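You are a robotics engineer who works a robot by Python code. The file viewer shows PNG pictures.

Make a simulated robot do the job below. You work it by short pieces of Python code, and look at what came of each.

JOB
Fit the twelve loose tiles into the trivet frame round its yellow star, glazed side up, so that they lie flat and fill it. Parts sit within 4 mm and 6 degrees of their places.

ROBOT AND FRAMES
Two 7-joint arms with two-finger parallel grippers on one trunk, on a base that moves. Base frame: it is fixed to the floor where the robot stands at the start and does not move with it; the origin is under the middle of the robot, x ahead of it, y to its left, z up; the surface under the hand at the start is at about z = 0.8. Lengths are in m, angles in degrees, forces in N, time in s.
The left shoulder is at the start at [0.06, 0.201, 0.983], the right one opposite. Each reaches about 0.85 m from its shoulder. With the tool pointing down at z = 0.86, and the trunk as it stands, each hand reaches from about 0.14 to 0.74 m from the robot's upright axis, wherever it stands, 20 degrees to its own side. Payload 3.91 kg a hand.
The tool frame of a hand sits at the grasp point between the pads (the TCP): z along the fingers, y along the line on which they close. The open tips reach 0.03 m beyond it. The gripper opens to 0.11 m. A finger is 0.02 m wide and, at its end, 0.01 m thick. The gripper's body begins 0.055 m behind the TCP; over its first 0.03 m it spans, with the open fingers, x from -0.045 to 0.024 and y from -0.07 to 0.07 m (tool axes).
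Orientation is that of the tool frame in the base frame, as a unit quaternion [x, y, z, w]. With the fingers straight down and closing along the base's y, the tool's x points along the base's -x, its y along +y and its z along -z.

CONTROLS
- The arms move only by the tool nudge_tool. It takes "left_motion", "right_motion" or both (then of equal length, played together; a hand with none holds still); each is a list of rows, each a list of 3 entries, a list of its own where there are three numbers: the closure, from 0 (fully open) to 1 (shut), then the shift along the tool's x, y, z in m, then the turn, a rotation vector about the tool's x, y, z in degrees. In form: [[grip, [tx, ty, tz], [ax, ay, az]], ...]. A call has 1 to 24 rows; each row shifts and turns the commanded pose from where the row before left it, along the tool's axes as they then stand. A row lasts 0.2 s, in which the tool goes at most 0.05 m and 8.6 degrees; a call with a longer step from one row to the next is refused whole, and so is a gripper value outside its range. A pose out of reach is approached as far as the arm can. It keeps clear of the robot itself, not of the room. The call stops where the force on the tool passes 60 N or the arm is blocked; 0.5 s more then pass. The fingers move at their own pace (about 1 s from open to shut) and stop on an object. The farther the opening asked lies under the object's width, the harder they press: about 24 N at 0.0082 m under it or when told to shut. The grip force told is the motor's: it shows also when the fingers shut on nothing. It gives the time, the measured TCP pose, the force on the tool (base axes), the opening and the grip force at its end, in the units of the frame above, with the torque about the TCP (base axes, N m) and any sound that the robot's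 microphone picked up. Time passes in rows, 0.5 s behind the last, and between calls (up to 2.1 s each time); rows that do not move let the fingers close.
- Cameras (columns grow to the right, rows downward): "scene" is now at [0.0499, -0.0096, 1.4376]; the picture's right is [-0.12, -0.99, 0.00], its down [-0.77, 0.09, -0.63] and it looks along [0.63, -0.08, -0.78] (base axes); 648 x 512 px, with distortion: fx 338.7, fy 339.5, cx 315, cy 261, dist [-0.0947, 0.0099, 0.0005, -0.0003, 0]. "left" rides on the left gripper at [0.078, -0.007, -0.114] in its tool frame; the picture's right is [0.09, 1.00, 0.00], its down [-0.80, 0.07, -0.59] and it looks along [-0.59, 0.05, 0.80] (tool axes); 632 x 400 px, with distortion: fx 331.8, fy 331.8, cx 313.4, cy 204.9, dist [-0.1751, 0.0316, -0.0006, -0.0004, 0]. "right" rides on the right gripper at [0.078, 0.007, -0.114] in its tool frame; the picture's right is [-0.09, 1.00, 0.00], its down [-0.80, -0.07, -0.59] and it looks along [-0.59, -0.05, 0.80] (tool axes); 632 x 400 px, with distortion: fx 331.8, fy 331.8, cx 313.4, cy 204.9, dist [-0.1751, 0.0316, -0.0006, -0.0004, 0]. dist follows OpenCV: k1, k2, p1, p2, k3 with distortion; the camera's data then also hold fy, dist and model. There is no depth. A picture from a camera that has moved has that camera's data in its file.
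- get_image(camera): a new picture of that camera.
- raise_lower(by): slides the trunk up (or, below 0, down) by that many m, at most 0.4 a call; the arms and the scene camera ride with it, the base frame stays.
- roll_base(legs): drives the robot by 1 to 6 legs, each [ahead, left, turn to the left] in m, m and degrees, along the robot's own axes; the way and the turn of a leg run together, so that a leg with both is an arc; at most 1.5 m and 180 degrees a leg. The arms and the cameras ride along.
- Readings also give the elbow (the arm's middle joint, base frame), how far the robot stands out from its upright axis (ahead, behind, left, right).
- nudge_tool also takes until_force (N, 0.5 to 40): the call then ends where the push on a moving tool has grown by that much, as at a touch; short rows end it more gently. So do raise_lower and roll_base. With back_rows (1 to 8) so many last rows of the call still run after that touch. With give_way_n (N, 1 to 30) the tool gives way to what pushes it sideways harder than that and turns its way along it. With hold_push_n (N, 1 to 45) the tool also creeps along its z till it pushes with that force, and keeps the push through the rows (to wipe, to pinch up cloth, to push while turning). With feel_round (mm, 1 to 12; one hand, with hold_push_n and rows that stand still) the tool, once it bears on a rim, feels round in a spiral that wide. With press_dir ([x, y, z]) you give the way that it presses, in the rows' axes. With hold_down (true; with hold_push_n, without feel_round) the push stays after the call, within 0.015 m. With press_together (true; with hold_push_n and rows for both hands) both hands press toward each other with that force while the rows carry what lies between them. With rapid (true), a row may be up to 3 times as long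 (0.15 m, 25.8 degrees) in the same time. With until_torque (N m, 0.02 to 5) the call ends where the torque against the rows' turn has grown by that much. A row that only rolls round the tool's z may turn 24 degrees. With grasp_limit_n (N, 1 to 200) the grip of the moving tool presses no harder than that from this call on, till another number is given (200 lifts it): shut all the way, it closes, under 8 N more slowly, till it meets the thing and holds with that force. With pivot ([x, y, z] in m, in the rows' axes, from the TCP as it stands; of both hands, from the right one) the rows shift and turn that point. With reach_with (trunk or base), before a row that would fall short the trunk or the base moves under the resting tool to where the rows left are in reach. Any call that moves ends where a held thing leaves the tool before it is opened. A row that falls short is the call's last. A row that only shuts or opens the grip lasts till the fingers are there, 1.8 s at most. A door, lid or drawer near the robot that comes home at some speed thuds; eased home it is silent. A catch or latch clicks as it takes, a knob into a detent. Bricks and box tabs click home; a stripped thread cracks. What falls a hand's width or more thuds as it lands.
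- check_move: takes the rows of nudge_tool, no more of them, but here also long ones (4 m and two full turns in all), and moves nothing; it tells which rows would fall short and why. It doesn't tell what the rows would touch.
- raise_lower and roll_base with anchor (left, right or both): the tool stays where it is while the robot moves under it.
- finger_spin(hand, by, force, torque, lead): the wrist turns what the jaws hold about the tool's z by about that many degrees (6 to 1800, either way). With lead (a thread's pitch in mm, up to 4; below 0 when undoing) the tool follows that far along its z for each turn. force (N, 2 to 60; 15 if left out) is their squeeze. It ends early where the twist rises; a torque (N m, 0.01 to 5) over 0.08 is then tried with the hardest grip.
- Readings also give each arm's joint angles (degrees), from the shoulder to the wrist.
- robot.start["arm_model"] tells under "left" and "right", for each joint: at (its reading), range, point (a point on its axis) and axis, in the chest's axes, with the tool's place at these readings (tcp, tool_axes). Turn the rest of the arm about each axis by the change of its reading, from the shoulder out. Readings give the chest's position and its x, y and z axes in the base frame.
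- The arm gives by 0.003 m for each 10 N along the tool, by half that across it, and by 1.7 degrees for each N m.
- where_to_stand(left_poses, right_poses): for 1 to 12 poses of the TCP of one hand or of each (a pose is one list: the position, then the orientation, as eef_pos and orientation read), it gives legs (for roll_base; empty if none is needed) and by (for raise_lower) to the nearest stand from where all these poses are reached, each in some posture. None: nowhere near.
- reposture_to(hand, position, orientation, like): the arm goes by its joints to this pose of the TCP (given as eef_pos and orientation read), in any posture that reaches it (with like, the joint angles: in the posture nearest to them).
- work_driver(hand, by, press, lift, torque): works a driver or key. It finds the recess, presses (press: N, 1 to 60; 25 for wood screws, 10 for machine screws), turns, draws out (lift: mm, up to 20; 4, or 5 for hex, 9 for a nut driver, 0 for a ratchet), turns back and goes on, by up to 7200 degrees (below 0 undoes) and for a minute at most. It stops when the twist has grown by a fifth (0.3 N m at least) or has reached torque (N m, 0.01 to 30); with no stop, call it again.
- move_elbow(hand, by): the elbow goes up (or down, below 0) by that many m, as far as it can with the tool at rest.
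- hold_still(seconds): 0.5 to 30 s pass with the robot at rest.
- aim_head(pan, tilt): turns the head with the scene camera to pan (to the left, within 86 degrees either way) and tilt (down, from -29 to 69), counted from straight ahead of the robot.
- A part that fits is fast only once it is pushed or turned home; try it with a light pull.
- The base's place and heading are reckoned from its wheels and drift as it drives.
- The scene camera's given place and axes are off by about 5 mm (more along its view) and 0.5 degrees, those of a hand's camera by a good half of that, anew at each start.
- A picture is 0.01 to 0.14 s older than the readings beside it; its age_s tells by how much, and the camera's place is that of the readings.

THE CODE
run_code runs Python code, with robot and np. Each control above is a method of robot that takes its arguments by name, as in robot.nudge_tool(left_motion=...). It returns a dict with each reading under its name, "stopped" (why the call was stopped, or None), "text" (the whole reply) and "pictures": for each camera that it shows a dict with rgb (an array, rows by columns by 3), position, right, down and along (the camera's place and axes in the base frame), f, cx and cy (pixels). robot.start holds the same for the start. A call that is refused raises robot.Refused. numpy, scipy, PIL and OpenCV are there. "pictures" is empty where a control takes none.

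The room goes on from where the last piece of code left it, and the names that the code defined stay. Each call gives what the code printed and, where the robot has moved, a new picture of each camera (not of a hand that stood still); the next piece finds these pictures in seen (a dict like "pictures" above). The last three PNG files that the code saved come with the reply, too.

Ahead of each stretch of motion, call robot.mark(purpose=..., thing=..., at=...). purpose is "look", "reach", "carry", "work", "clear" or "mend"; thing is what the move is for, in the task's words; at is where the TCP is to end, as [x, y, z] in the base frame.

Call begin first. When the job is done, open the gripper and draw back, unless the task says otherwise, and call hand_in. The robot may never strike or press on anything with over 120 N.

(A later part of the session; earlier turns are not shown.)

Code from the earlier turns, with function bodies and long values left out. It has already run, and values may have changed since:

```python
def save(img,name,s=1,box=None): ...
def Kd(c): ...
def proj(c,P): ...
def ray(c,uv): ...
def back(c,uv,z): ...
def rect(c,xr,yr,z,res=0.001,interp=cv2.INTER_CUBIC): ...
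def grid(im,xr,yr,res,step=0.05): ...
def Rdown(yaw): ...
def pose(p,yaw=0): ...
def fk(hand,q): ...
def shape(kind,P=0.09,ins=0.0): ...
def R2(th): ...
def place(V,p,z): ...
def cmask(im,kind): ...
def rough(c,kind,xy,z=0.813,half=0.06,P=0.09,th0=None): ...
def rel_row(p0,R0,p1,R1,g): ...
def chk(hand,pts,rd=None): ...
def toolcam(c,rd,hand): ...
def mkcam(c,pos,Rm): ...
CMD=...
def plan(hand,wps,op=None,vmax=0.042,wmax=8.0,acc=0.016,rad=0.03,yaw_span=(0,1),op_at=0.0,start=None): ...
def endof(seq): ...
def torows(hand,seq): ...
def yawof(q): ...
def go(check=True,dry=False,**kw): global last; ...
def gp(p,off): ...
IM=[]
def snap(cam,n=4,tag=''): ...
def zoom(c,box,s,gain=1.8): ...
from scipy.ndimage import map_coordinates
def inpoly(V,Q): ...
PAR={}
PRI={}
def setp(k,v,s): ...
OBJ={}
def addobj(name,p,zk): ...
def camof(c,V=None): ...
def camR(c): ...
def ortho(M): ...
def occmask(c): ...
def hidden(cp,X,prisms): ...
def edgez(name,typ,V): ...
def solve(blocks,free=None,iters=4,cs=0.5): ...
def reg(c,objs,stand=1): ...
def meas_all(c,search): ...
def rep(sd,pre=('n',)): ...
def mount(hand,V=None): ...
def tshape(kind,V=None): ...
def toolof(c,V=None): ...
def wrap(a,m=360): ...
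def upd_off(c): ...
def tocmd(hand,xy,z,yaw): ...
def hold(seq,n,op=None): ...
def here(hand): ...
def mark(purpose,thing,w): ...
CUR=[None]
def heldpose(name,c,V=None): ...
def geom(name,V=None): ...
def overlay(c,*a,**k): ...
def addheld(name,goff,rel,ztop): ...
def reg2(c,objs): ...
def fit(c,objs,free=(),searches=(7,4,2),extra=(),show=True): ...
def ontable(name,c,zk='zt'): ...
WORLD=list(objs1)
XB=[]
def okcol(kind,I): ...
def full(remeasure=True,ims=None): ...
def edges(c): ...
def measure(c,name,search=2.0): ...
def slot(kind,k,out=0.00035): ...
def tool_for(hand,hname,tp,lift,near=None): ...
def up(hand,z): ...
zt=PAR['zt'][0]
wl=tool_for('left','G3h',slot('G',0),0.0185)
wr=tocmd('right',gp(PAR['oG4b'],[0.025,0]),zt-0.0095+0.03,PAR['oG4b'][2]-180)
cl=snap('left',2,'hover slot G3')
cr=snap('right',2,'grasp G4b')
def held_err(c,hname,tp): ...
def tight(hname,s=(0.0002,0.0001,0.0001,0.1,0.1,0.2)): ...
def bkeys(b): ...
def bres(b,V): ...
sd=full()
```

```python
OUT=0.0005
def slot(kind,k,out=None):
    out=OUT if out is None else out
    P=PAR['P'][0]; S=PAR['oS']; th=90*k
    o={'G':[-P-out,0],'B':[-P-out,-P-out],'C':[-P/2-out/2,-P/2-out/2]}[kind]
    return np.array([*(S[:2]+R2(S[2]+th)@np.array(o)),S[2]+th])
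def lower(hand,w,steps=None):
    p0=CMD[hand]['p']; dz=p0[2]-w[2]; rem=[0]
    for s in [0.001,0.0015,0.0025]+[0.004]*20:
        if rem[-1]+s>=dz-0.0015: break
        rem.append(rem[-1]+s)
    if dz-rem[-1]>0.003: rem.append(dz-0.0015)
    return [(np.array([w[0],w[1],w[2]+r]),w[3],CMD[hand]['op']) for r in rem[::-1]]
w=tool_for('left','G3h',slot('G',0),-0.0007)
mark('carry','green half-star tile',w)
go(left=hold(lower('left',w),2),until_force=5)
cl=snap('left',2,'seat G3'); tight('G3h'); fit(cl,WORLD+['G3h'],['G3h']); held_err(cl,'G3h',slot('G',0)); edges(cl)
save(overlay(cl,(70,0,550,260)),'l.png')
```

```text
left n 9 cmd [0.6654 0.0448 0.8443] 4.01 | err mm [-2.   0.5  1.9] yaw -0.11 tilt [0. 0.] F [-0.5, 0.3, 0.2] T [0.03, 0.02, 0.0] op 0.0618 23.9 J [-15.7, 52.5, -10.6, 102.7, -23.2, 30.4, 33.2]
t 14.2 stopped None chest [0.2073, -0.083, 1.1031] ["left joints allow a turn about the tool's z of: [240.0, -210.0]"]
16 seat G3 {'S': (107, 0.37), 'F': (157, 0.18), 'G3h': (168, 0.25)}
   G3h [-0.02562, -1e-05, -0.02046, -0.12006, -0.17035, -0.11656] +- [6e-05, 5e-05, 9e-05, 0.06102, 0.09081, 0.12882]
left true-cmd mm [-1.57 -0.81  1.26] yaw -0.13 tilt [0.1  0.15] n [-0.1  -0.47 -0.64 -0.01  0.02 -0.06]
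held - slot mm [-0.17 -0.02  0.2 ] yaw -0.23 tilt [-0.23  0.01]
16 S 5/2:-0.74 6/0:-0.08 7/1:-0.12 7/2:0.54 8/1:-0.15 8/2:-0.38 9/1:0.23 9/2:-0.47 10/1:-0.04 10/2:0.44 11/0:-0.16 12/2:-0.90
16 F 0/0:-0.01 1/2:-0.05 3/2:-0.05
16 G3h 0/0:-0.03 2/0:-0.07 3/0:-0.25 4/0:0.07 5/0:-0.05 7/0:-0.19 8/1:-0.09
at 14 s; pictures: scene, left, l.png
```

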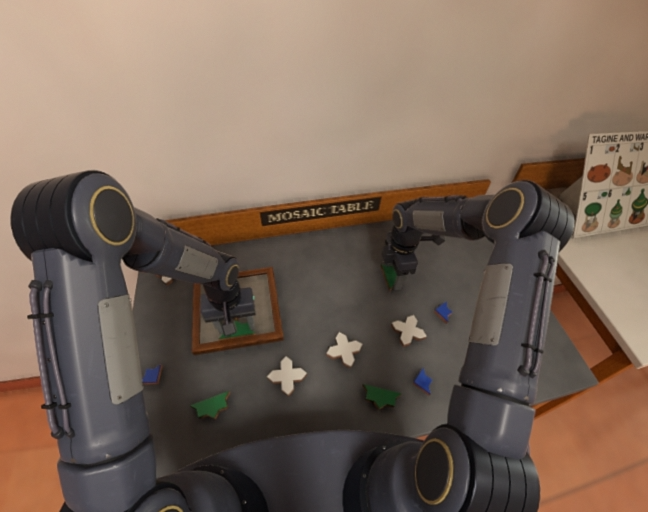

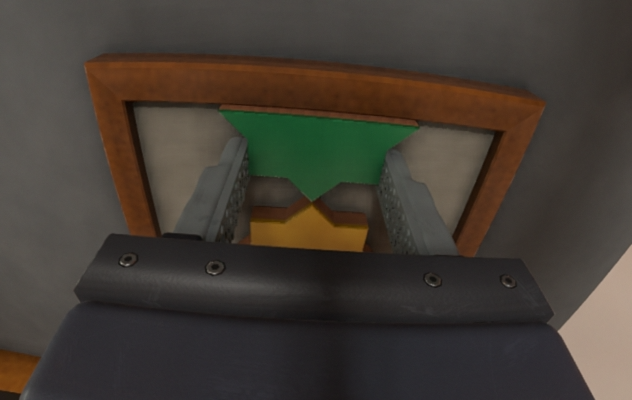

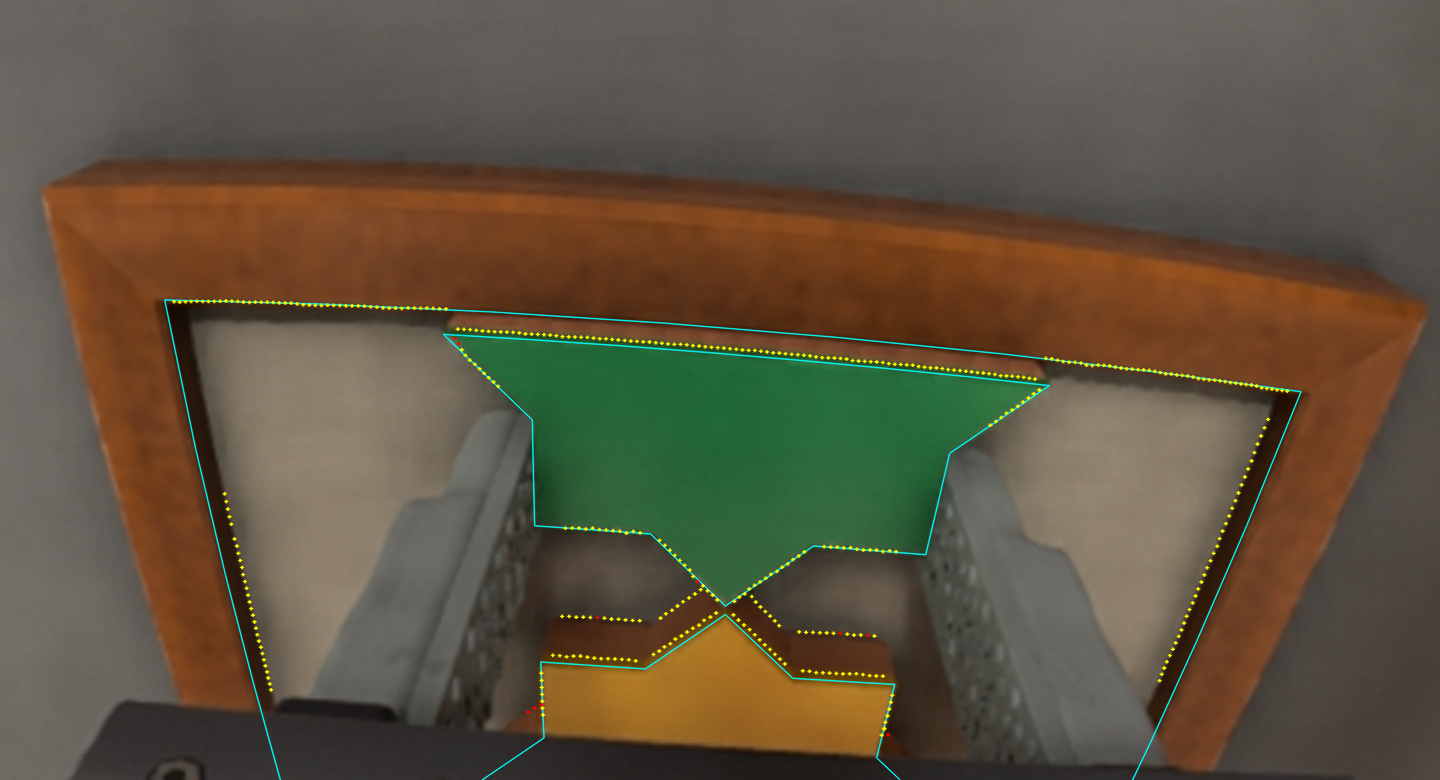

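```python
PLACED={}
def release(hand,c,hname,newname,k,op,z=0.885):
    p,R=heldpose(hname,c); y=np.degrees(np.arctan2(R[1,0],R[0,0]))
    tight(hname,[0.003,0.002,0.003,3,0.3,0.3])
    OBJ[newname]=dict(kind=newname[0],z='zs'); setp('o'+newname,[p[0],p[1],y],[0.0005,0.0005,0.7]); WORLD.append(newname); PLACED[newname]=k
    mark('clear',{'G':'green half-star tile','B':'blue corner tile','C':'white cross tile'}[newname[0]],up(hand,z))
    s=hold(here(hand),1,op)[1:]; s+=plan(hand,[up(hand,z)],start=endof(s),acc=0.012)
    go(**{hand:s})
def status():
    for nm,k in PLACED.items():
        tp=slot(nm[0],k,0); p=PAR['o'+nm]; print(nm,'err in slot axes mm',(R2(-tp[2])@(p[:2]-tp[:2])*1e3).round(2),'yaw',round(wrap(p[2]-tp[2],90),2))
release('left',cl,'G3h','Gn',0,0.071)
cl=snap('left',2,'after G3'); fit(cl,WORLD,['Gn']); status()
BO=(0.0158,0.025)
wl=tocmd('left',gp(PAR['oB1'],BO),0.866,PAR['oB1'][2]-90)
wr=tool_for('right','G4h',slot('G',3),0.0195); print(wl,wr)
sl=plan('left',[[*wl[:2],0.89],wl],op=0.05); sr=plan('right',[up('right',0.89),[*wr[:2],0.89],wr],rad=0.025)
go(left=sl,right=sr,dry=True)
mark('carry','green half-star tile',wr)
go(left=sl,right=sr)
cl=snap('left',2,'hover B1'); cr=snap('right',2,'hover slot G4')
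fit(cl,WORLD,['B1']); tight('G4h'); fit(cr,WORLD+['G4h'],['G4h']); held_err(cr,'G4h',slot('G',3)); edges(cr)
save(overlay(cl,(70,0,550,260)),'l.png'); save(overlay(cr,(70,0,550,260)),'r.png')
```

```text
left n 5 cmd [0.6654 0.0448 0.885 ] 4.01 | err mm [-2.5  0.6  0.9] yaw -0.11 tilt [0. 0.] F [-0.1, 0.4, -0.2] T [0.02, 0.0, 0.02] op 0.0706 0.0 J [-15.8, 46.6, -8.4, 103.4, -23.8, 36.2, 33.5]
t 16.2 stopped None chest [0.2072, -0.083, 1.103] ["left joints allow a turn about the tool's z of: [240.0, -210.0]"]
17 after G3 {'B2': (63, 0.63), 'S': (133, 0.28), 'F': (142, 0.24), 'Gn': (170, 0.25)}
   Gn [0.63857, 0.04223, 3.73689] +- [5e-05, 8e-05, 0.07529]
left true-cmd mm [-1.2  -0.29  0.82] yaw -0.13 tilt [-0.09  0.22] n [ 0.44 -0.   -0.01  0.1   0.13 -0.02]
Gn err in slot axes mm [-0.42 -0.06] yaw -0.25
[np.float64(0.40718803791251795), np.float64(0.2398225247777531), np.float64(0.8651786657529609), np.float64(-74.8613978893818)] [np.float64(0.7257958749882135), np.float64(0.1146161087492122), np.float64(0.8632813101896227), np.float64(94.07575751524547)]
16 rows every row is in reach
left n 16 cmd [0.4072 0.2398 0.8652] -74.86 | err mm [-1.4  1.4  1.1] yaw 0.14 tilt [-0.16 -0.02] F [0.0, -0.3, -1.2] T [-0.01, 0.0, 0.0] op 0.0499 0.1 J [18.6, 22.2, -25.3, 146.8, -94.4, 5.8, -22.3]
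right n 16 cmd [0.7258 0.1146 0.8633] 94.08 | err mm [-3.8  2.5 -1.5] yaw -0.1 tilt [ 0.01 -0.16] F [0.0, -0.3, -0.6] T [0.0, -0.02, -0.03] op 0.0615 24.0 J [-33.8, 86.4, 13.1, 42.3, -31.8, 67.7, -41.3]
t 20.6 stopped None chest [0.2068, -0.0816, 1.1022] ["left joints allow a turn about the tool's z of: [220.0, -360.0]", "right joints allow a turn about the tool's z of: [230.0, -140.0]"]
18 hover B1 {'B1': (138, 0.26), 'B2': (93, 0.87), 'F': (21, 0.45)}
   B1 [0.39732, 0.21119, 15.09148] +- [0.00012, 9e-05, 0.1404]
left true-cmd mm [-0.51  2.08  1.81] yaw 0.2 tilt [-0.2   0.08] n [0.72 0.48 0.19 0.12 0.07 0.03]
19 hover slot G4 {'C4': (8, 0.65), 'S': (143, 0.21), 'F': (145, 0.21), 'Gn': (86, 0.42), 'G4h': (176, 0.23)}
   G4h [0.025, -2e-05, -0.01959, 179.93411, 0.07321, -0.04566] +- [7e-05, 7e-05, 9e-05, 0.07628, 0.09037, 0.16156]
right true-cmd mm [-1.47 -0.22 -0.76] yaw -0.07 tilt [ 0.17 -0.09] n [-0.27 -1.16 -1.89 -0.   -0.07 -0.03]
held - slot mm [ 0.51  0.85 18.06] yaw -0.05 tilt [-0.09  0.05]
19 C4 8/2:-0.67
19 S 0/0:-0.25 1/0:0.14 2/0:0.09 3/0:-0.04 4/0:-0.05 5/0:-0.28 6/0:-0.09 7/0:-0.17 8/0:0.01
19 F 1/2:0.45 2/2:-0.02
19 Gn 5/1:-1.71 5/2:-0.30 6/0:0.22 8/0:0.07
19 G4h 2/1:0.16 2/2:-0.53 3/1:-0.17 3/2:-0.08 4/1:-0.33 4/2:0.23 5/1:0.04 5/2:-0.37 8/0:-0.05
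at 21 s; pictures: scene, right, left, l.png, r.png
```

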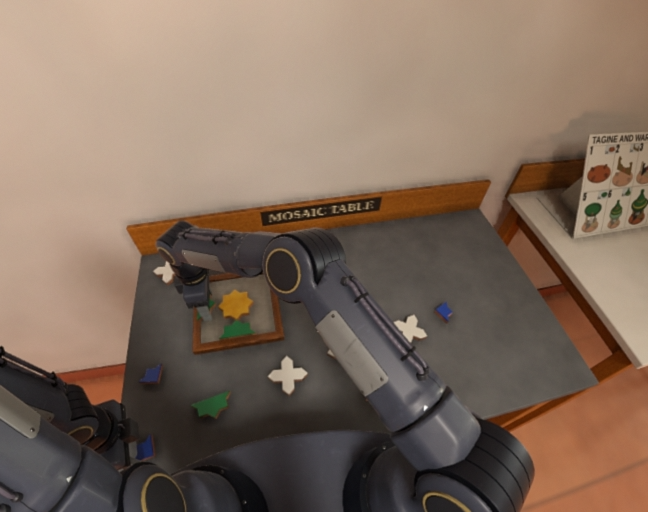

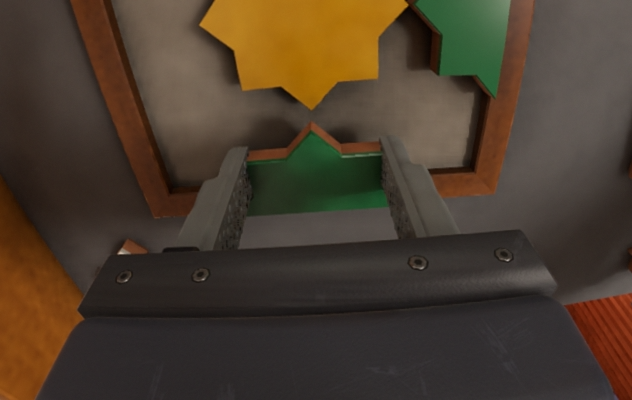

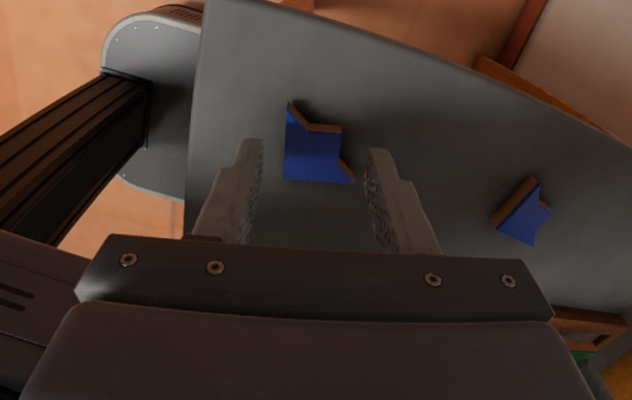

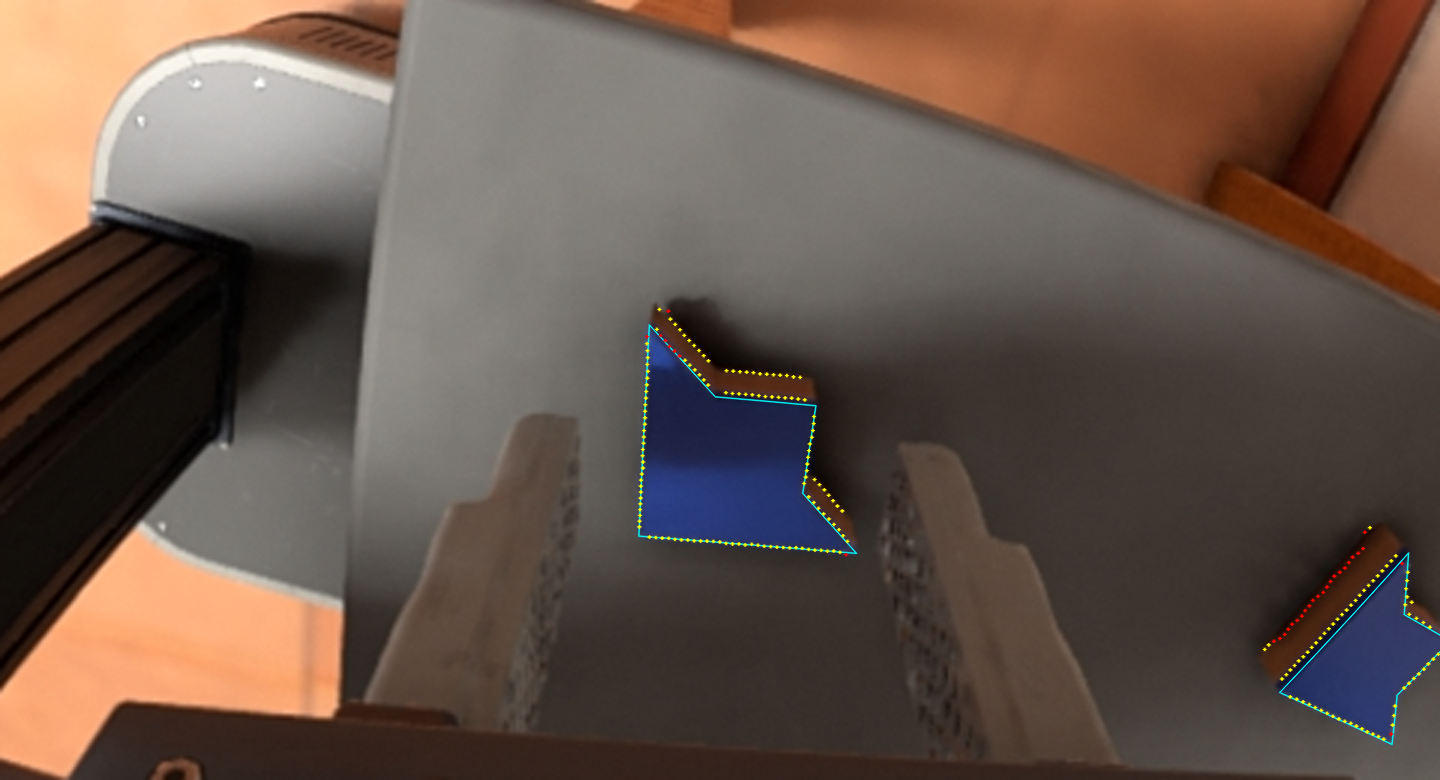

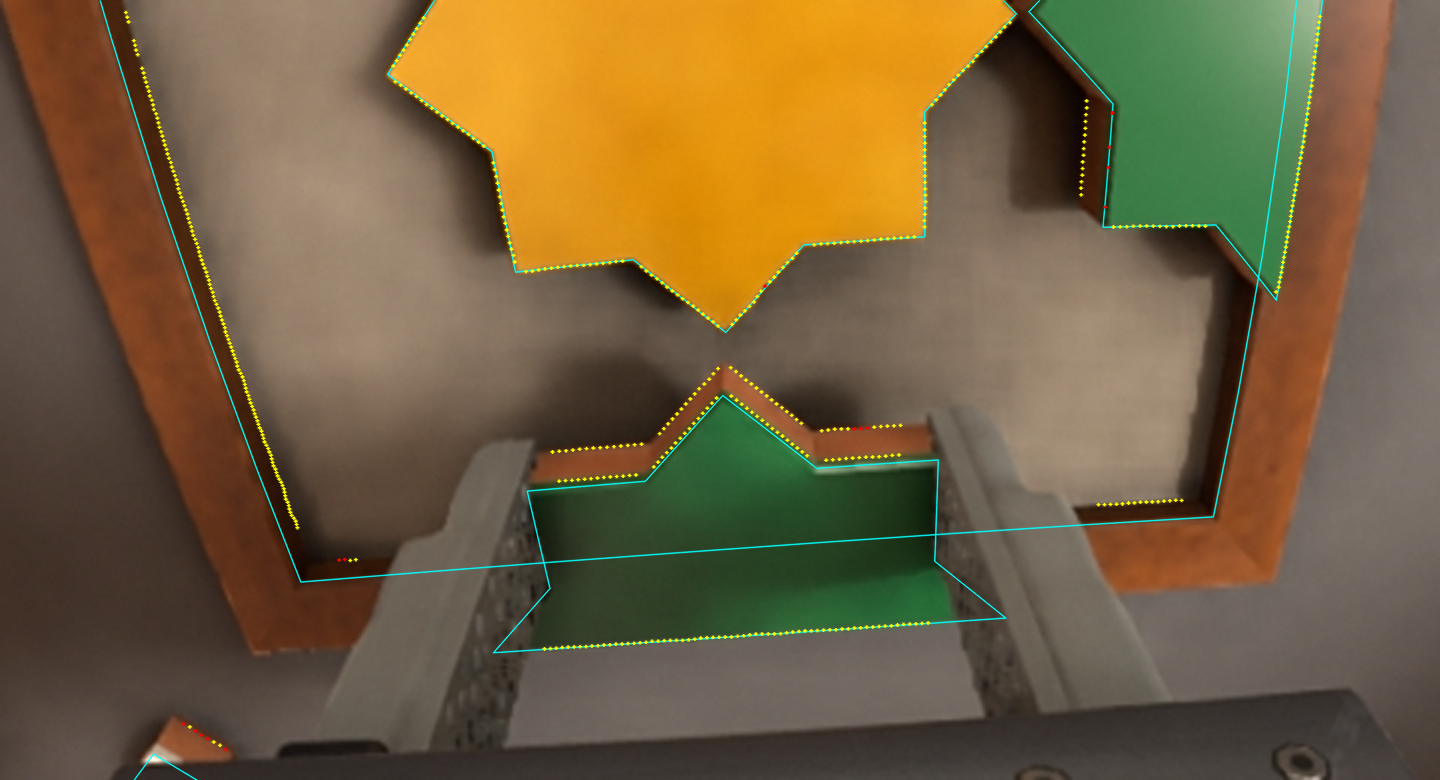

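```python
LOOSE=[0.003,0.002,0.003,3,0.3,0.3]
def refit(*held):
    for h_ in held: tight(h_,LOOSE)
    sd=full(False)
    print({k:(PAR[k]*1e3).round(2).tolist() for k in ('P','ins','fr','zs','zt','th')})
    for h_ in held: tight(h_); print(h_,(PAR['o'+h_]*[1e3,1e3,1e3,1,1,1]).round(2))
refit('G4h'); upd_off(cl); upd_off(cr); held_err(cr,'G4h',slot('G',3))
wr=tool_for('right','G4h',slot('G',3),-0.0007)
wl=tocmd('left',gp(PAR['oB1'],BO),PAR['zt'][0]-0.007+0.03,PAR['oB1'][2]-90)
mark('carry','green half-star tile',wr)
go(right=hold(lower('right',wr),2),left=lower('left',wl),until_force=5)
cr=snap('right',2,'seat G4'); fit(cr,WORLD+['G4h'],['G4h']); held_err(cr,'G4h',slot('G',3))
cl=snap('left',2,'at B1'); fit(cl,WORLD,['B1'])
def grasp_err(c,name):
    p,y,_=toolof(c); o=PAR['o'+name]; print('tcp in tile mm',(R2(-o[2])@(p[:2]-o[:2])*1e3).round(2),'yaw',round(wrap(y-o[2]),2),'depth',round((PAR['zt'][0]-p[2]+0.03)*1e3,2))
grasp_err(cl,'B1')
```

```text
{'P': [89.64], 'ins': [0.47, 0.52], 'fr': [90.56, 9.18], 'zs': [825.45], 'zt': [813.93], 'th': [13.44]}
G4h [ 25.11  -0.01 -19.62 179.95   0.11  -0.17]
left true-cmd mm [-0.42  2.22  1.76] yaw 0.21 tilt [-0.17  0.02] n [0.73 0.73 0.04 0.06 0.03 0.04]
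right true-cmd mm [-1.43 -0.26 -0.01] yaw -0.07 tilt [ 0.05 -0.1 ] n [ 0.   -1.18 -1.13 -0.01  0.04 -0.03]
held - slot mm [ 0.52  0.9  18.15] yaw -0.04 tilt [ 0.07 -0.07]
left n 10 cmd [0.4066 0.2373 0.8352] -75.12 | err mm [-2.2 -0.5  1.8] yaw 0.4 tilt [-0.16 -0.02] F [-0.1, 0.4, 0.2] T [0.03, -0.01, 0.0] op 0.0499 0.2 J [39.9, 29.3, -3.6, 146.0, -124.6, 15.8, 6.3]
right n 10 cmd [0.7253 0.1137 0.8444] 94.12 | err mm [-2.   1.4 -0.2] yaw -0.14 tilt [-0.08 -0.08] F [0.7, -0.6, 0.2] T [-0.01, 0.04, 0.01] op 0.0615 24.1 J [-33.4, 88.2, 12.7, 42.0, -32.0, 66.1, -41.4]
t 23.7 stopped None chest [0.2068, -0.0816, 1.1022] ["left joints allow a turn about the tool's z of: [220.0, -190.0]", "right joints allow a turn about the tool's z of: [230.0, -140.0]"]
20 seat G4 {'S': (166, 0.18), 'Gn': (159, 0.44), 'G4h': (171, 0.28)}
   G4h [0.02519, -1e-05, -0.01962, 179.94663, 0.10978, -0.17015] +- [7e-05, 7e-05, 9e-05, 0.07734, 0.09068, 0.16424]
right true-cmd mm [-1.15  0.04  0.75] yaw -0.1 tilt [ 0.03 -0.06] n [ 1.46 -0.31 -0.02  0.06 -0.03 -0.12]
held - slot mm [0.3  0.35 0.03] yaw -0.03 tilt [ 0.09 -0.1 ]
21 at B1 {'B1': (157, 0.52), 'B2': (96, 0.85), 'F': (12, 1.08)}
   B1 [0.39747, 0.21117, 15.12178] +- [7e-05, 5e-05, 0.10337]
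left true-cmd mm [0.07 2.07 4.87] yaw 0.04 tilt [-1.11  0.98] n [ 2.84 -0.48  5.19  1.06  0.96 -0.32]
tcp in tile mm [16.2  24.78] yaw -90.2 depth 3.88
at 24 s; pictures: scene, right, left
```

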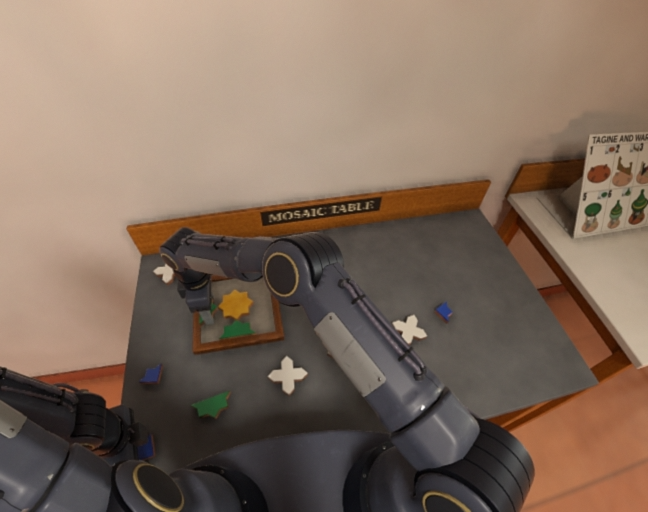

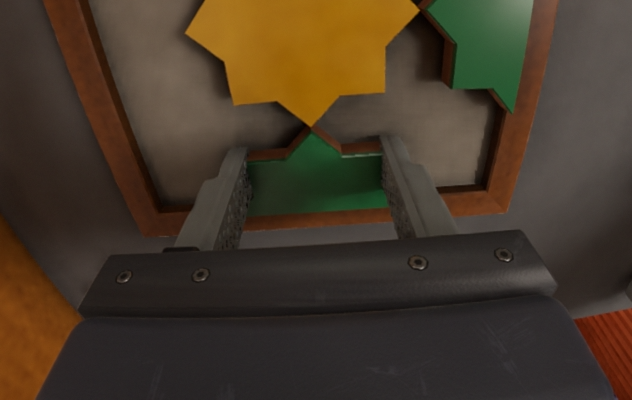

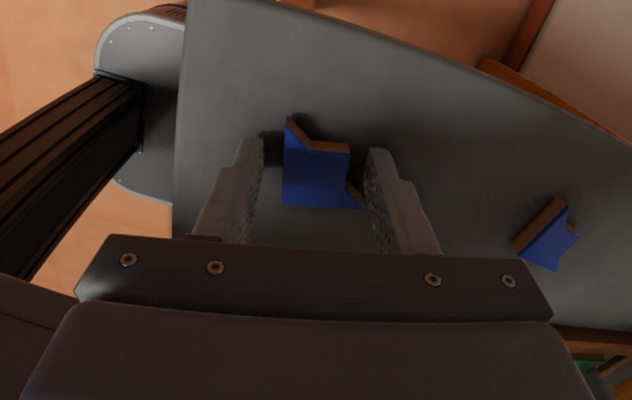

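```python
c2=snap('left',2,'at B1 again'); print(c2['position']-cl['position'],c2['along']-cl['along'],np.abs(c2['f32']-cl['f32']).mean())
fit(c2,WORLD,[]); grasp_err(c2,'B1'); edges(c2); edges(cl); edges(IM[18])
save(np.vstack([overlay(cl,(230,100,632,280),3),overlay(c2,(230,100,632,400),3)]),'l.png')
```

```text
[0. 0. 0.] [0. 0. 0.] 1.9286267
22 at B1 again {'B1': (160, 0.27), 'B2': (95, 0.82), 'F': (6, 0.24)}
left true-cmd mm [-0.11  1.39  2.65] yaw 0.41 tilt [-0.27  0.03] n [0.49 0.54 1.39 0.12 0.12 0.06]
tcp in tile mm [15.84 24.18] yaw -89.84 depth 6.1
22 B1 0/0:0.03 1/1:-0.06 1/2:0.28 2/0:0.15 3/1:0.05 3/2:-0.09 4/1:-0.48 4/2:0.32 5/0:0.00
22 B2 0/0:-0.30 1/0:-0.24 2/0:0.11 3/1:-0.09 4/0:0.03 5/1:0.18 5/2:-1.42
22 F 1/0:0.12 2/2:-0.14
21 B1 0/0:0.31 1/1:0.18 1/2:0.69 2/0:1.00 3/1:0.02 3/2:0.42 4/1:-0.20 4/2:0.82 5/0:0.23
21 B2 0/0:-0.65 1/0:-1.15 2/0:-0.45 3/1:-0.04 4/0:0.22 5/1:0.16 5/2:-1.32
21 F 1/0:1.21 2/2:-0.64
18 B1 0/0:-0.06 1/1:-0.26 1/2:0.23 2/0:0.07 3/1:0.21 3/2:0.07 4/1:-0.19 4/2:0.19 5/0:0.13
18 B2 0/0:-0.22 1/0:-0.24 2/0:0.15 3/1:0.04 3/2:0.10 4/0:0.01 5/1:0.13 5/2:-1.37
18 F 1/0:0.11 2/2:-0.04
at 24 s; pictures: l.png
```

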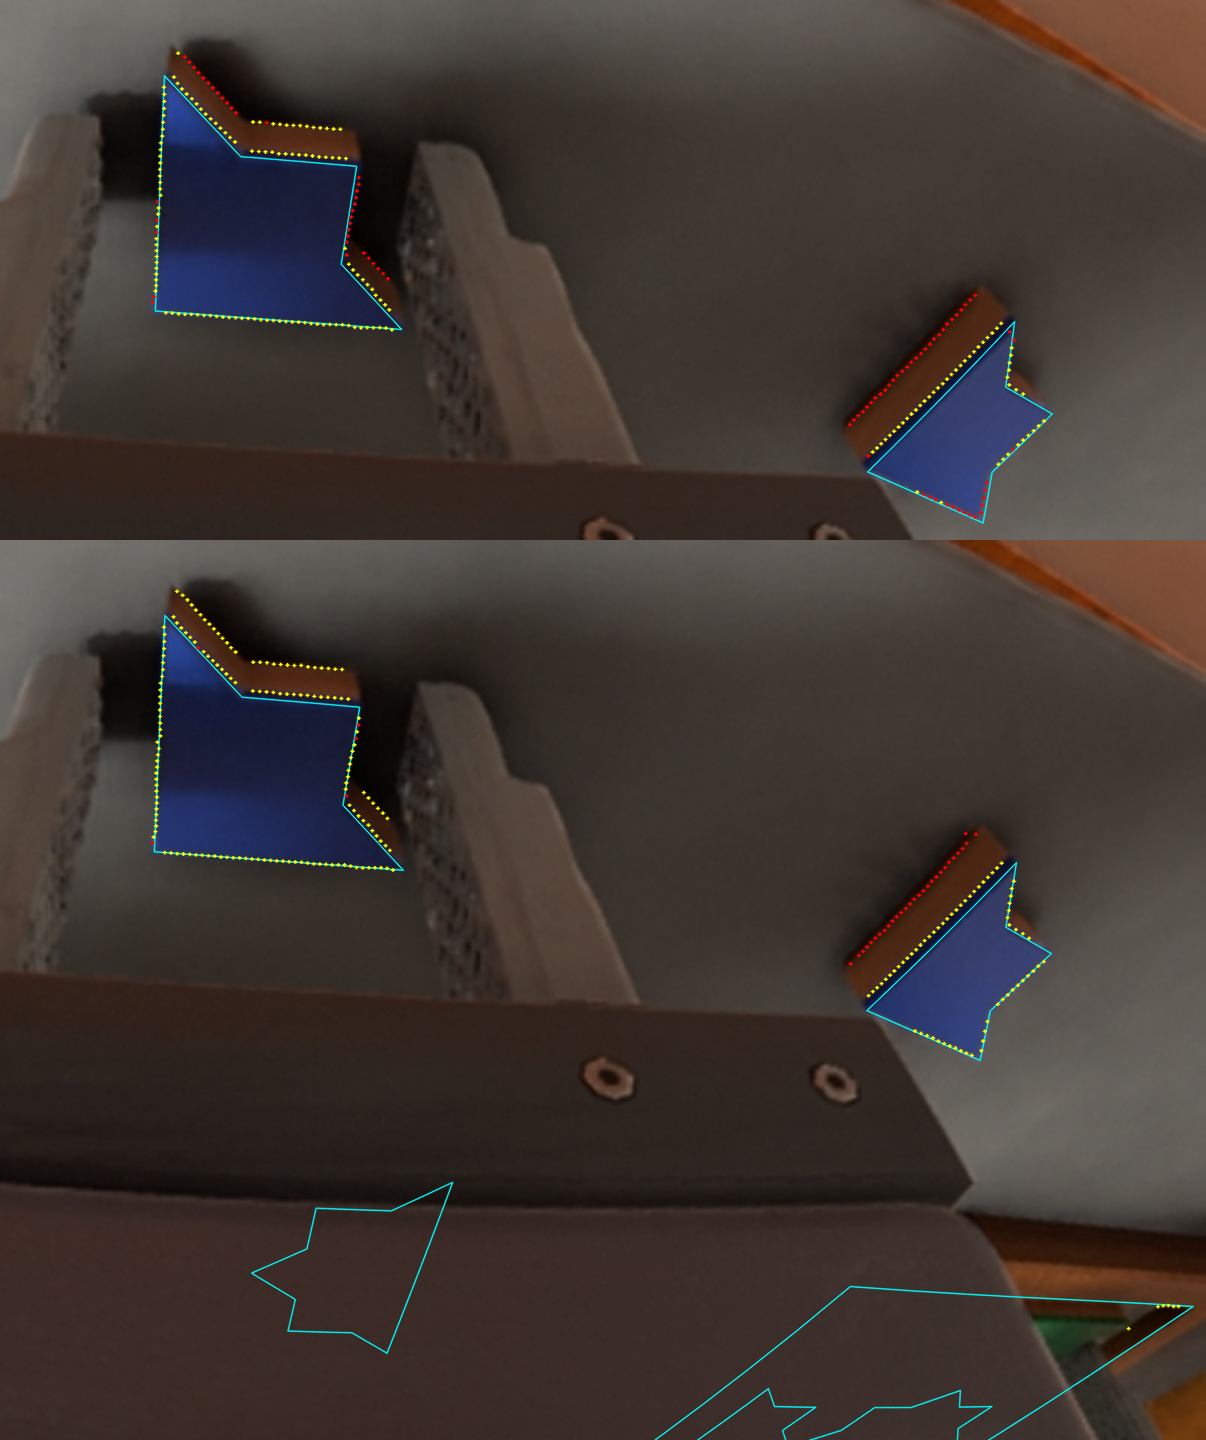

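```python
cl['blocks']=[]
def meas_all(c,search):
    mn=14 if c['id']>11 and c['cam']!='scene' else 4
    c['blocks']=[b for b in (measure(c,k,search) for k in c['objs']) if b and len(b['t'])>=mn]; return c['blocks']
def solve(blocks,free=None,iters=4,cs=0.5):
    keys=sorted({k for b in blocks for k in (b.get('keys') or bkeys(b)) if free is None or k in free}); ix={}; n=0
    for k in keys: ix[k]=np.arange(n,n+len(PAR[k])); n+=len(PAR[k])
    for it in range(iters):
        Hs=np.eye(n); g=np.zeros(n)
        for k in keys: g[ix[k]]=(PAR[k]-PRI[k][0])/PRI[k][1]
        for b in blocks:
            ks=[k for k in (b.get('keys') or bkeys(b)) if k in ix]
            if not ks: continue
            r=bres(b,PAR); J=[]
            for k in ks:
                for i in range(len(PAR[k])):
                    v=PAR[k][i]; PAR[k][i]=v+1e-4*PRI[k][1][i]; J.append((bres(b,PAR)-r)/1e-4); PAR[k][i]=v
            J=np.array(J).T; w=1/b['sig']**2
            if 'fun' not in b: w=w/(1+(r/cs)**2)/max(1,(cs/0.5)**2)
            id_=np.concatenate([ix[k] for k in ks]); Hs[np.ix_(id_,id_)]+=J.T@(J*w[:,None]); g[id_]+=J.T@(w*r)
        d=-np.linalg.solve(Hs,g)
        for k in keys: PAR[k]+=d[ix[k]]*PRI[k][1]
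    sd=np.sqrt(np.diag(np.linalg.inv(Hs))); return {k:sd[ix[k]]*PRI[k][1] for k in keys}
def fit(c,objs,free=(),searches=(7,4,2,2),extra=(),show=True):
    if 'R0' not in c: reg2(c,objs)
    c['objs']=list(objs); fr=['n%d'%c['id']]+['o'+k for k in free]
    old=[b for d in IM if d is not c for b in d.get('blocks',[]) if b['name'] in free and not OBJ[b['name']].get('held')]
    for se in searches: sd=solve(meas_all(c,se)+old+list(extra),fr,iters=5,cs=max(0.5,se/4))
    if show:
        print(c['id'],c['tag'],{b['name']:(len(b['t']),round(float(np.median(np.abs(bres(b,PAR)))),2)) for b in c['blocks']})
        for k in free:
            if 'o'+k in sd: print('  ',k,PAR['o'+k].round(5).tolist())
    if c['cam']!='scene': upd_off(c)
    return sd
NAME={'G':'green half-star tile','B':'blue corner tile','C':'white cross tile'}
def release(hand,c,hname,newname,k,op,z=0.885,close=None):
    p,R=heldpose(hname,c); y=np.degrees(np.arctan2(R[1,0],R[0,0])); tight(hname,LOOSE)
    OBJ[newname]=dict(kind=newname[0],z='zs'); setp('o'+newname,[p[0],p[1],y],[0.0007,0.0007,0.8]); WORLD.append(newname); PLACED[newname]=k
    mark('clear',NAME[newname[0]],up(hand,z))
    s=hold(here(hand),1,op)[1:]; s+=plan(hand,[up(hand,z)],start=endof(s),acc=0.012); kw={hand:s}
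    if close is not None:
        o='left' if hand=='right' else 'right'; kw[o]=hold(here(o),1,close)[1:]
    go(**kw)
    c=snap(hand,2,'after '+newname); fit(c,WORLD,[newname]); status(); return c
def grasped(hand,name,goff,rel,depth):
    c=snap(hand,2,'grasp '+name); WORLD.remove(name); hn=name+'h'; addheld(hn,goff,rel,depth-0.03)
    XB.append(ontable(hn,c)); fit(c,WORLD+[hn],[hn],extra=XB[-1:]); tight(hn); return c
cr=release('right',cr,'G4h','Gl',3,0.071,close=0.018)
cl=grasped('left','B1',BO,90,0.006)
save(overlay(cl,(70,0,550,260)),'l.png'); save(overlay(cr,(70,0,550,260)),'r.png')
wl=tool_for('left','B1h',slot('B',2),0.0195,near=94)
wr=tocmd('right',gp(PAR['oG2'],[0.025,0]),0.866,PAR['oG2'][2]-180); print(wl,wr)
sr=plan('right',[[*wr[:2],0.89],wr],op=0.082); sl=here('left')*2+plan('left',[up('left',0.89),[*wl[:2],0.89],wl],rad=0.025,yaw_span=(0.04,1.02),wmax=8.5)
print(len(sl),len(sr))
```

```text
left n 5 cmd [0.4066 0.2373 0.8352] -75.12 | err mm [-1.4  0.1  1.8] yaw -0.09 tilt [-0.23 -0.11] F [0.1, 0.1, 1.6] T [-0.01, 0.0, -0.02] op 0.03 23.6 J [39.9, 29.4, -3.7, 145.9, -124.8, 15.7, 5.9]
right n 5 cmd [0.7253 0.1137 0.885 ] 94.12 | err mm [-2.4  1.1 -0.8] yaw 0.02 tilt [-0.07 -0.25] F [0.9, 0.3, -0.7] T [-0.01, 0.0, 0.01] op 0.0708 0.1 J [-34.2, 84.2, 13.2, 42.7, -31.2, 69.5, -41.6]
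t 25.6 stopped None chest [0.2067, -0.0816, 1.1022] ["left joints allow a turn about the tool's z of: [220.0, -190.0]", "right joints allow a turn about the tool's z of: [230.0, -140.0]"]
23 after Gl {'C4': (14, 0.3), 'G1': (69, 0.39), 'S': (122, 0.12), 'F': (65, 0.09), 'Gn': (84, 0.16), 'Gl': (202, 0.1)}
   Gl [0.72245, 0.13898, -86.05747]
right true-cmd mm [-0.49 -0.5   0.13] yaw -0.01 tilt [-0.13  0.08] n [ 1.76 -1.32  0.48  0.17  0.12  0.05]
Gn err in slot axes mm [-0.7   0.01] yaw -0.23
Gl err in slot axes mm [-0.98  0.37] yaw -0.05
24 grasp B1 {'B2': (97, 0.19), 'Gl': (15, 0.13), 'B1h': (85, 0.15)}
   B1h [0.0248, -0.01578, -0.0235, 89.96926, 0.30868, 0.07321]
left true-cmd mm [-0.51  1.56  2.12] yaw -0.13 tilt [-0.31 -0.17] n [2.06 0.97 1.81 0.01 0.11 0.06]
[np.float64(0.7985370203602209), np.float64(0.11734805719474993), np.float64(0.8663340869017706), np.float64(94.15332858552216)] [np.float64(0.4566702008936876), np.float64(-0.26255691974330553), np.float64(0.8658746834185077), np.float64(-21.942636682383892)]
24 16
at 26 s; pictures: scene, right, left, l.png, r.png
```

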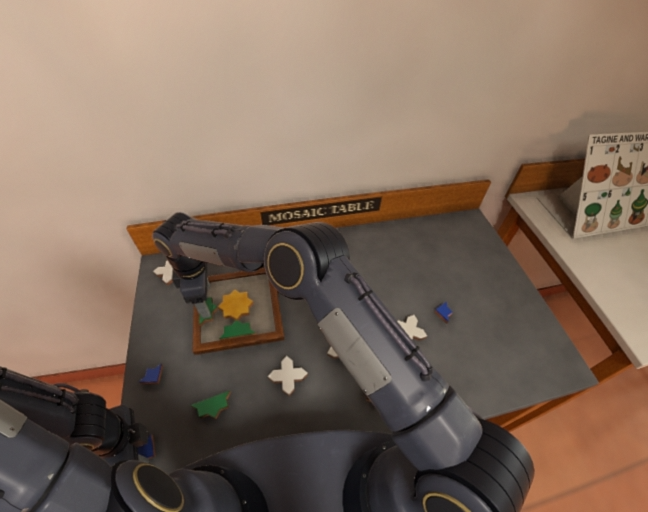

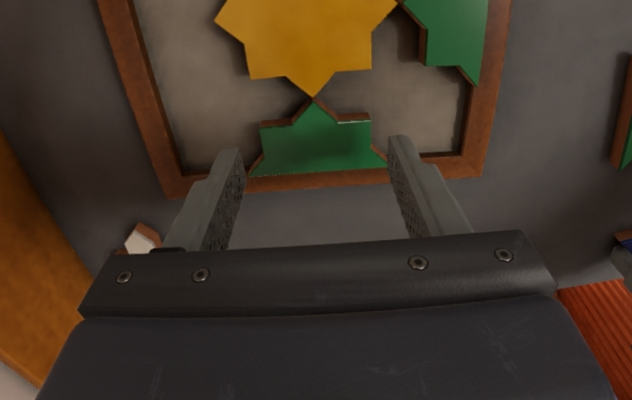

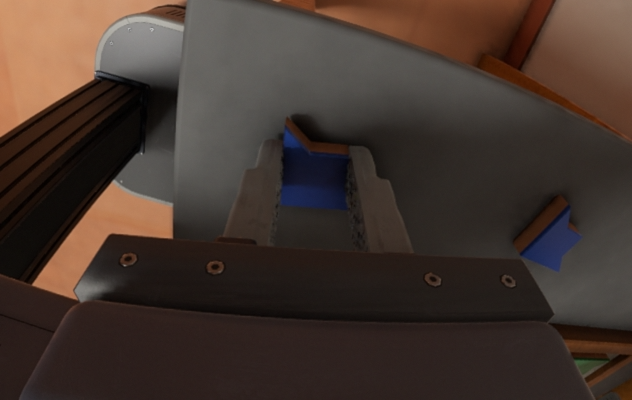

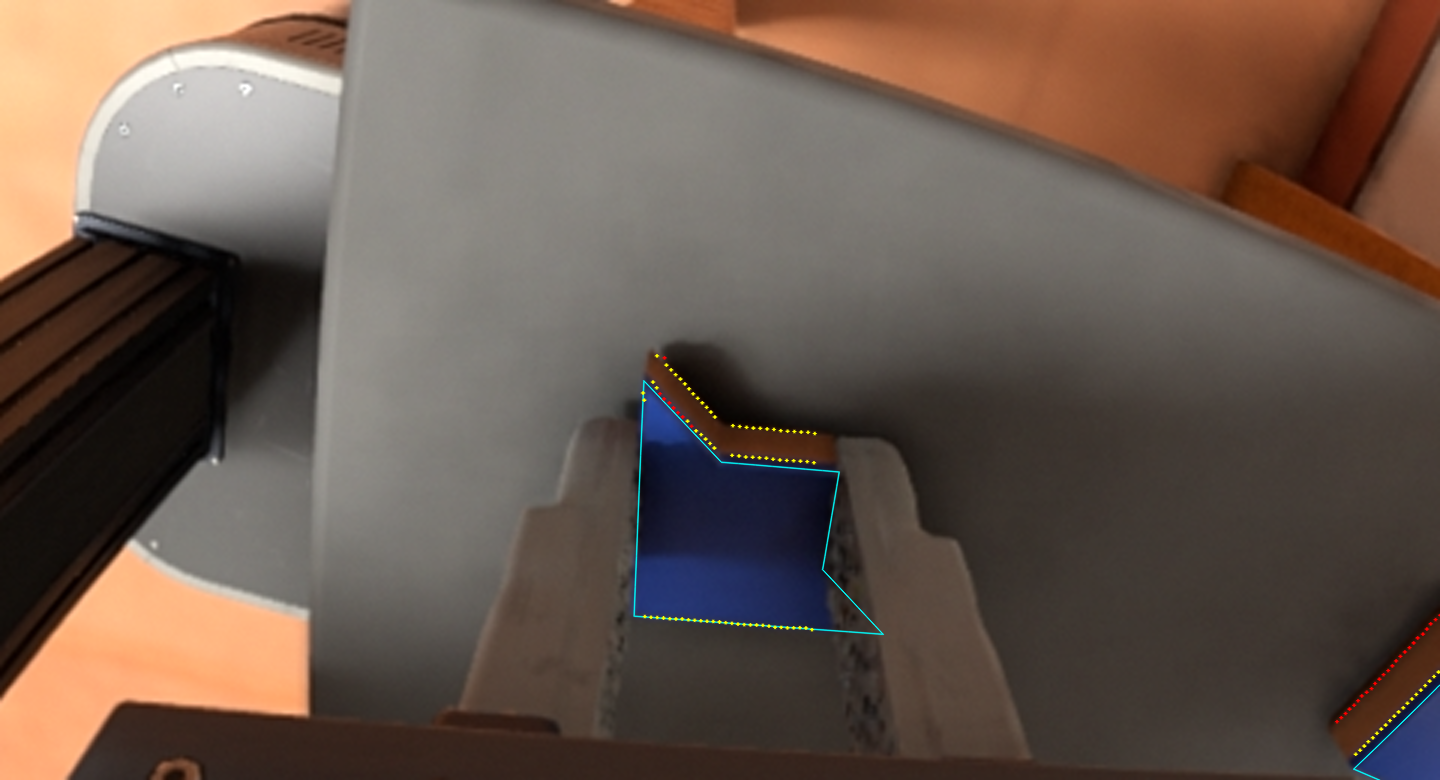

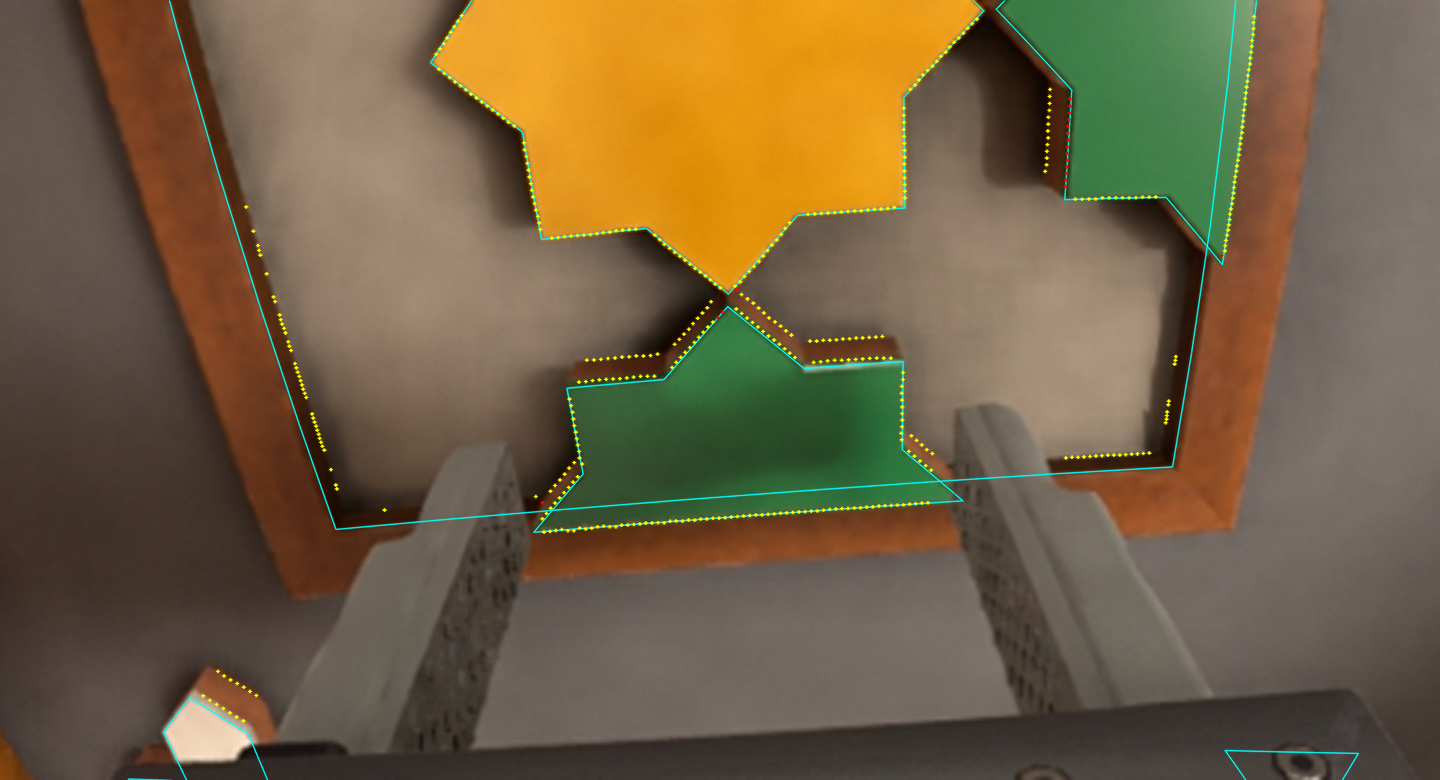

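```python
mark('carry',NAME['B'],wl)
go(left=sl,right=sr)
cl=snap('left',2,'hover slot B1'); cr=snap('right',2,'hover G2')
fit(cr,WORLD,['G2']); fit(cl,WORLD+['B1h'],['B1h']); held_err(cl,'B1h',slot('B',2)); edges(cl)
save(overlay(cl,(70,0,550,260)),'l.png'); save(overlay(cr,(70,0,550,260)),'r.png')
```

```text
left n 24 cmd [0.7985 0.1173 0.8663] 94.15 | err mm [-1.1 -1.1  0.7] yaw -0.1 tilt [ 0. -0.] F [-0.1, -1.1, -0.9] T [-0.02, 0.02, 0.02] op 0.03 23.8 J [-12.0, 61.7, -23.5, 70.4, 0.8, 50.0, 93.5]
right n 24 cmd [ 0.4567 -0.2626  0.8659] -21.94 | err mm [-2.4  1.7 -0.1] yaw 0.15 tilt [-0.16 -0.2 ] F [-0.2, 0.7, 0.6] T [0.02, -0.01, -0.02] op 0.0819 0.0 J [-32.5, 40.8, -31.5, 146.1, -16.6, 0.1, 45.6]
t 31.7 stopped None chest [0.2079, -0.0835, 1.1019] ["left joints allow a turn about the tool's z of: [300.0, -100.0]", "right joints allow a turn about the tool's z of: [300.0, -360.0]"]
26 hover G2 {'C1': (99, 0.23), 'G2': (203, 0.14)}
   G2 [0.47935, -0.27239, 157.98776]
right true-cmd mm [-2.    2.    1.13] yaw 0.24 tilt [-0.28 -0.09] n [ 1.49  1.39  1.25  0.13 -0.02 -0.04]
25 hover slot B1 {'C4': (16, 0.3), 'B2': (14, 0.2), 'S': (127, 0.2), 'F': (96, 0.21), 'Gn': (161, 0.27), 'Gl': (159, 0.15), 'B1h': (84, 0.14)}
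   B1h [0.02459, -0.0157, -0.02354, 89.91406, 0.30029, 0.06369]
left true-cmd mm [ 0.73 -2.8   0.95] yaw -0.18 tilt [-0.08  0.19] n [ 2.   -1.85  0.12  0.17 -0.09  0.04]
held - slot mm [ 1.15 -4.52 18.35] yaw -0.11 tilt [ 0.38 -0.1 ]
25 C4 8/1:0.19 8/2:0.02 9/1:0.66 9/2:0.41
25 B2 0/1:0.24 0/2:0.02 5/0:-0.22
25 S 0/1:-0.08 0/2:0.42 2/1:-0.33 2/2:0.49 3/0:0.07 5/0:-0.10 6/0:-0.13 7/0:-0.20 8/0:0.00 9/0:-0.41
25 F 0/2:-2.34 1/2:-0.09 2/2:-0.29
25 Gn 0/2:0.10 1/0:-0.35 2/1:0.44 2/2:-0.54 3/1:0.29 3/2:0.12 4/1:0.03 4/2:-0.14 5/1:0.17 5/2:0.15 6/0:0.04 7/1:-0.36 7/2:-0.28 8/0:0.28
25 Gl 0/0:0.33 1/0:-0.08 2/1:-0.13 2/2:-0.16 3/0:0.44 4/1:-0.15 4/2:0.11 5/1:0.09 5/2:-0.18 6/1:-0.69 6/2:0.19 8/0:0.10
25 B1h 0/0:-0.07 3/1:0.13 3/2:-0.46 4/1:-0.13 4/2:0.13 5/0:-0.24
at 32 s; pictures: scene, right, left, l.png, r.png
```

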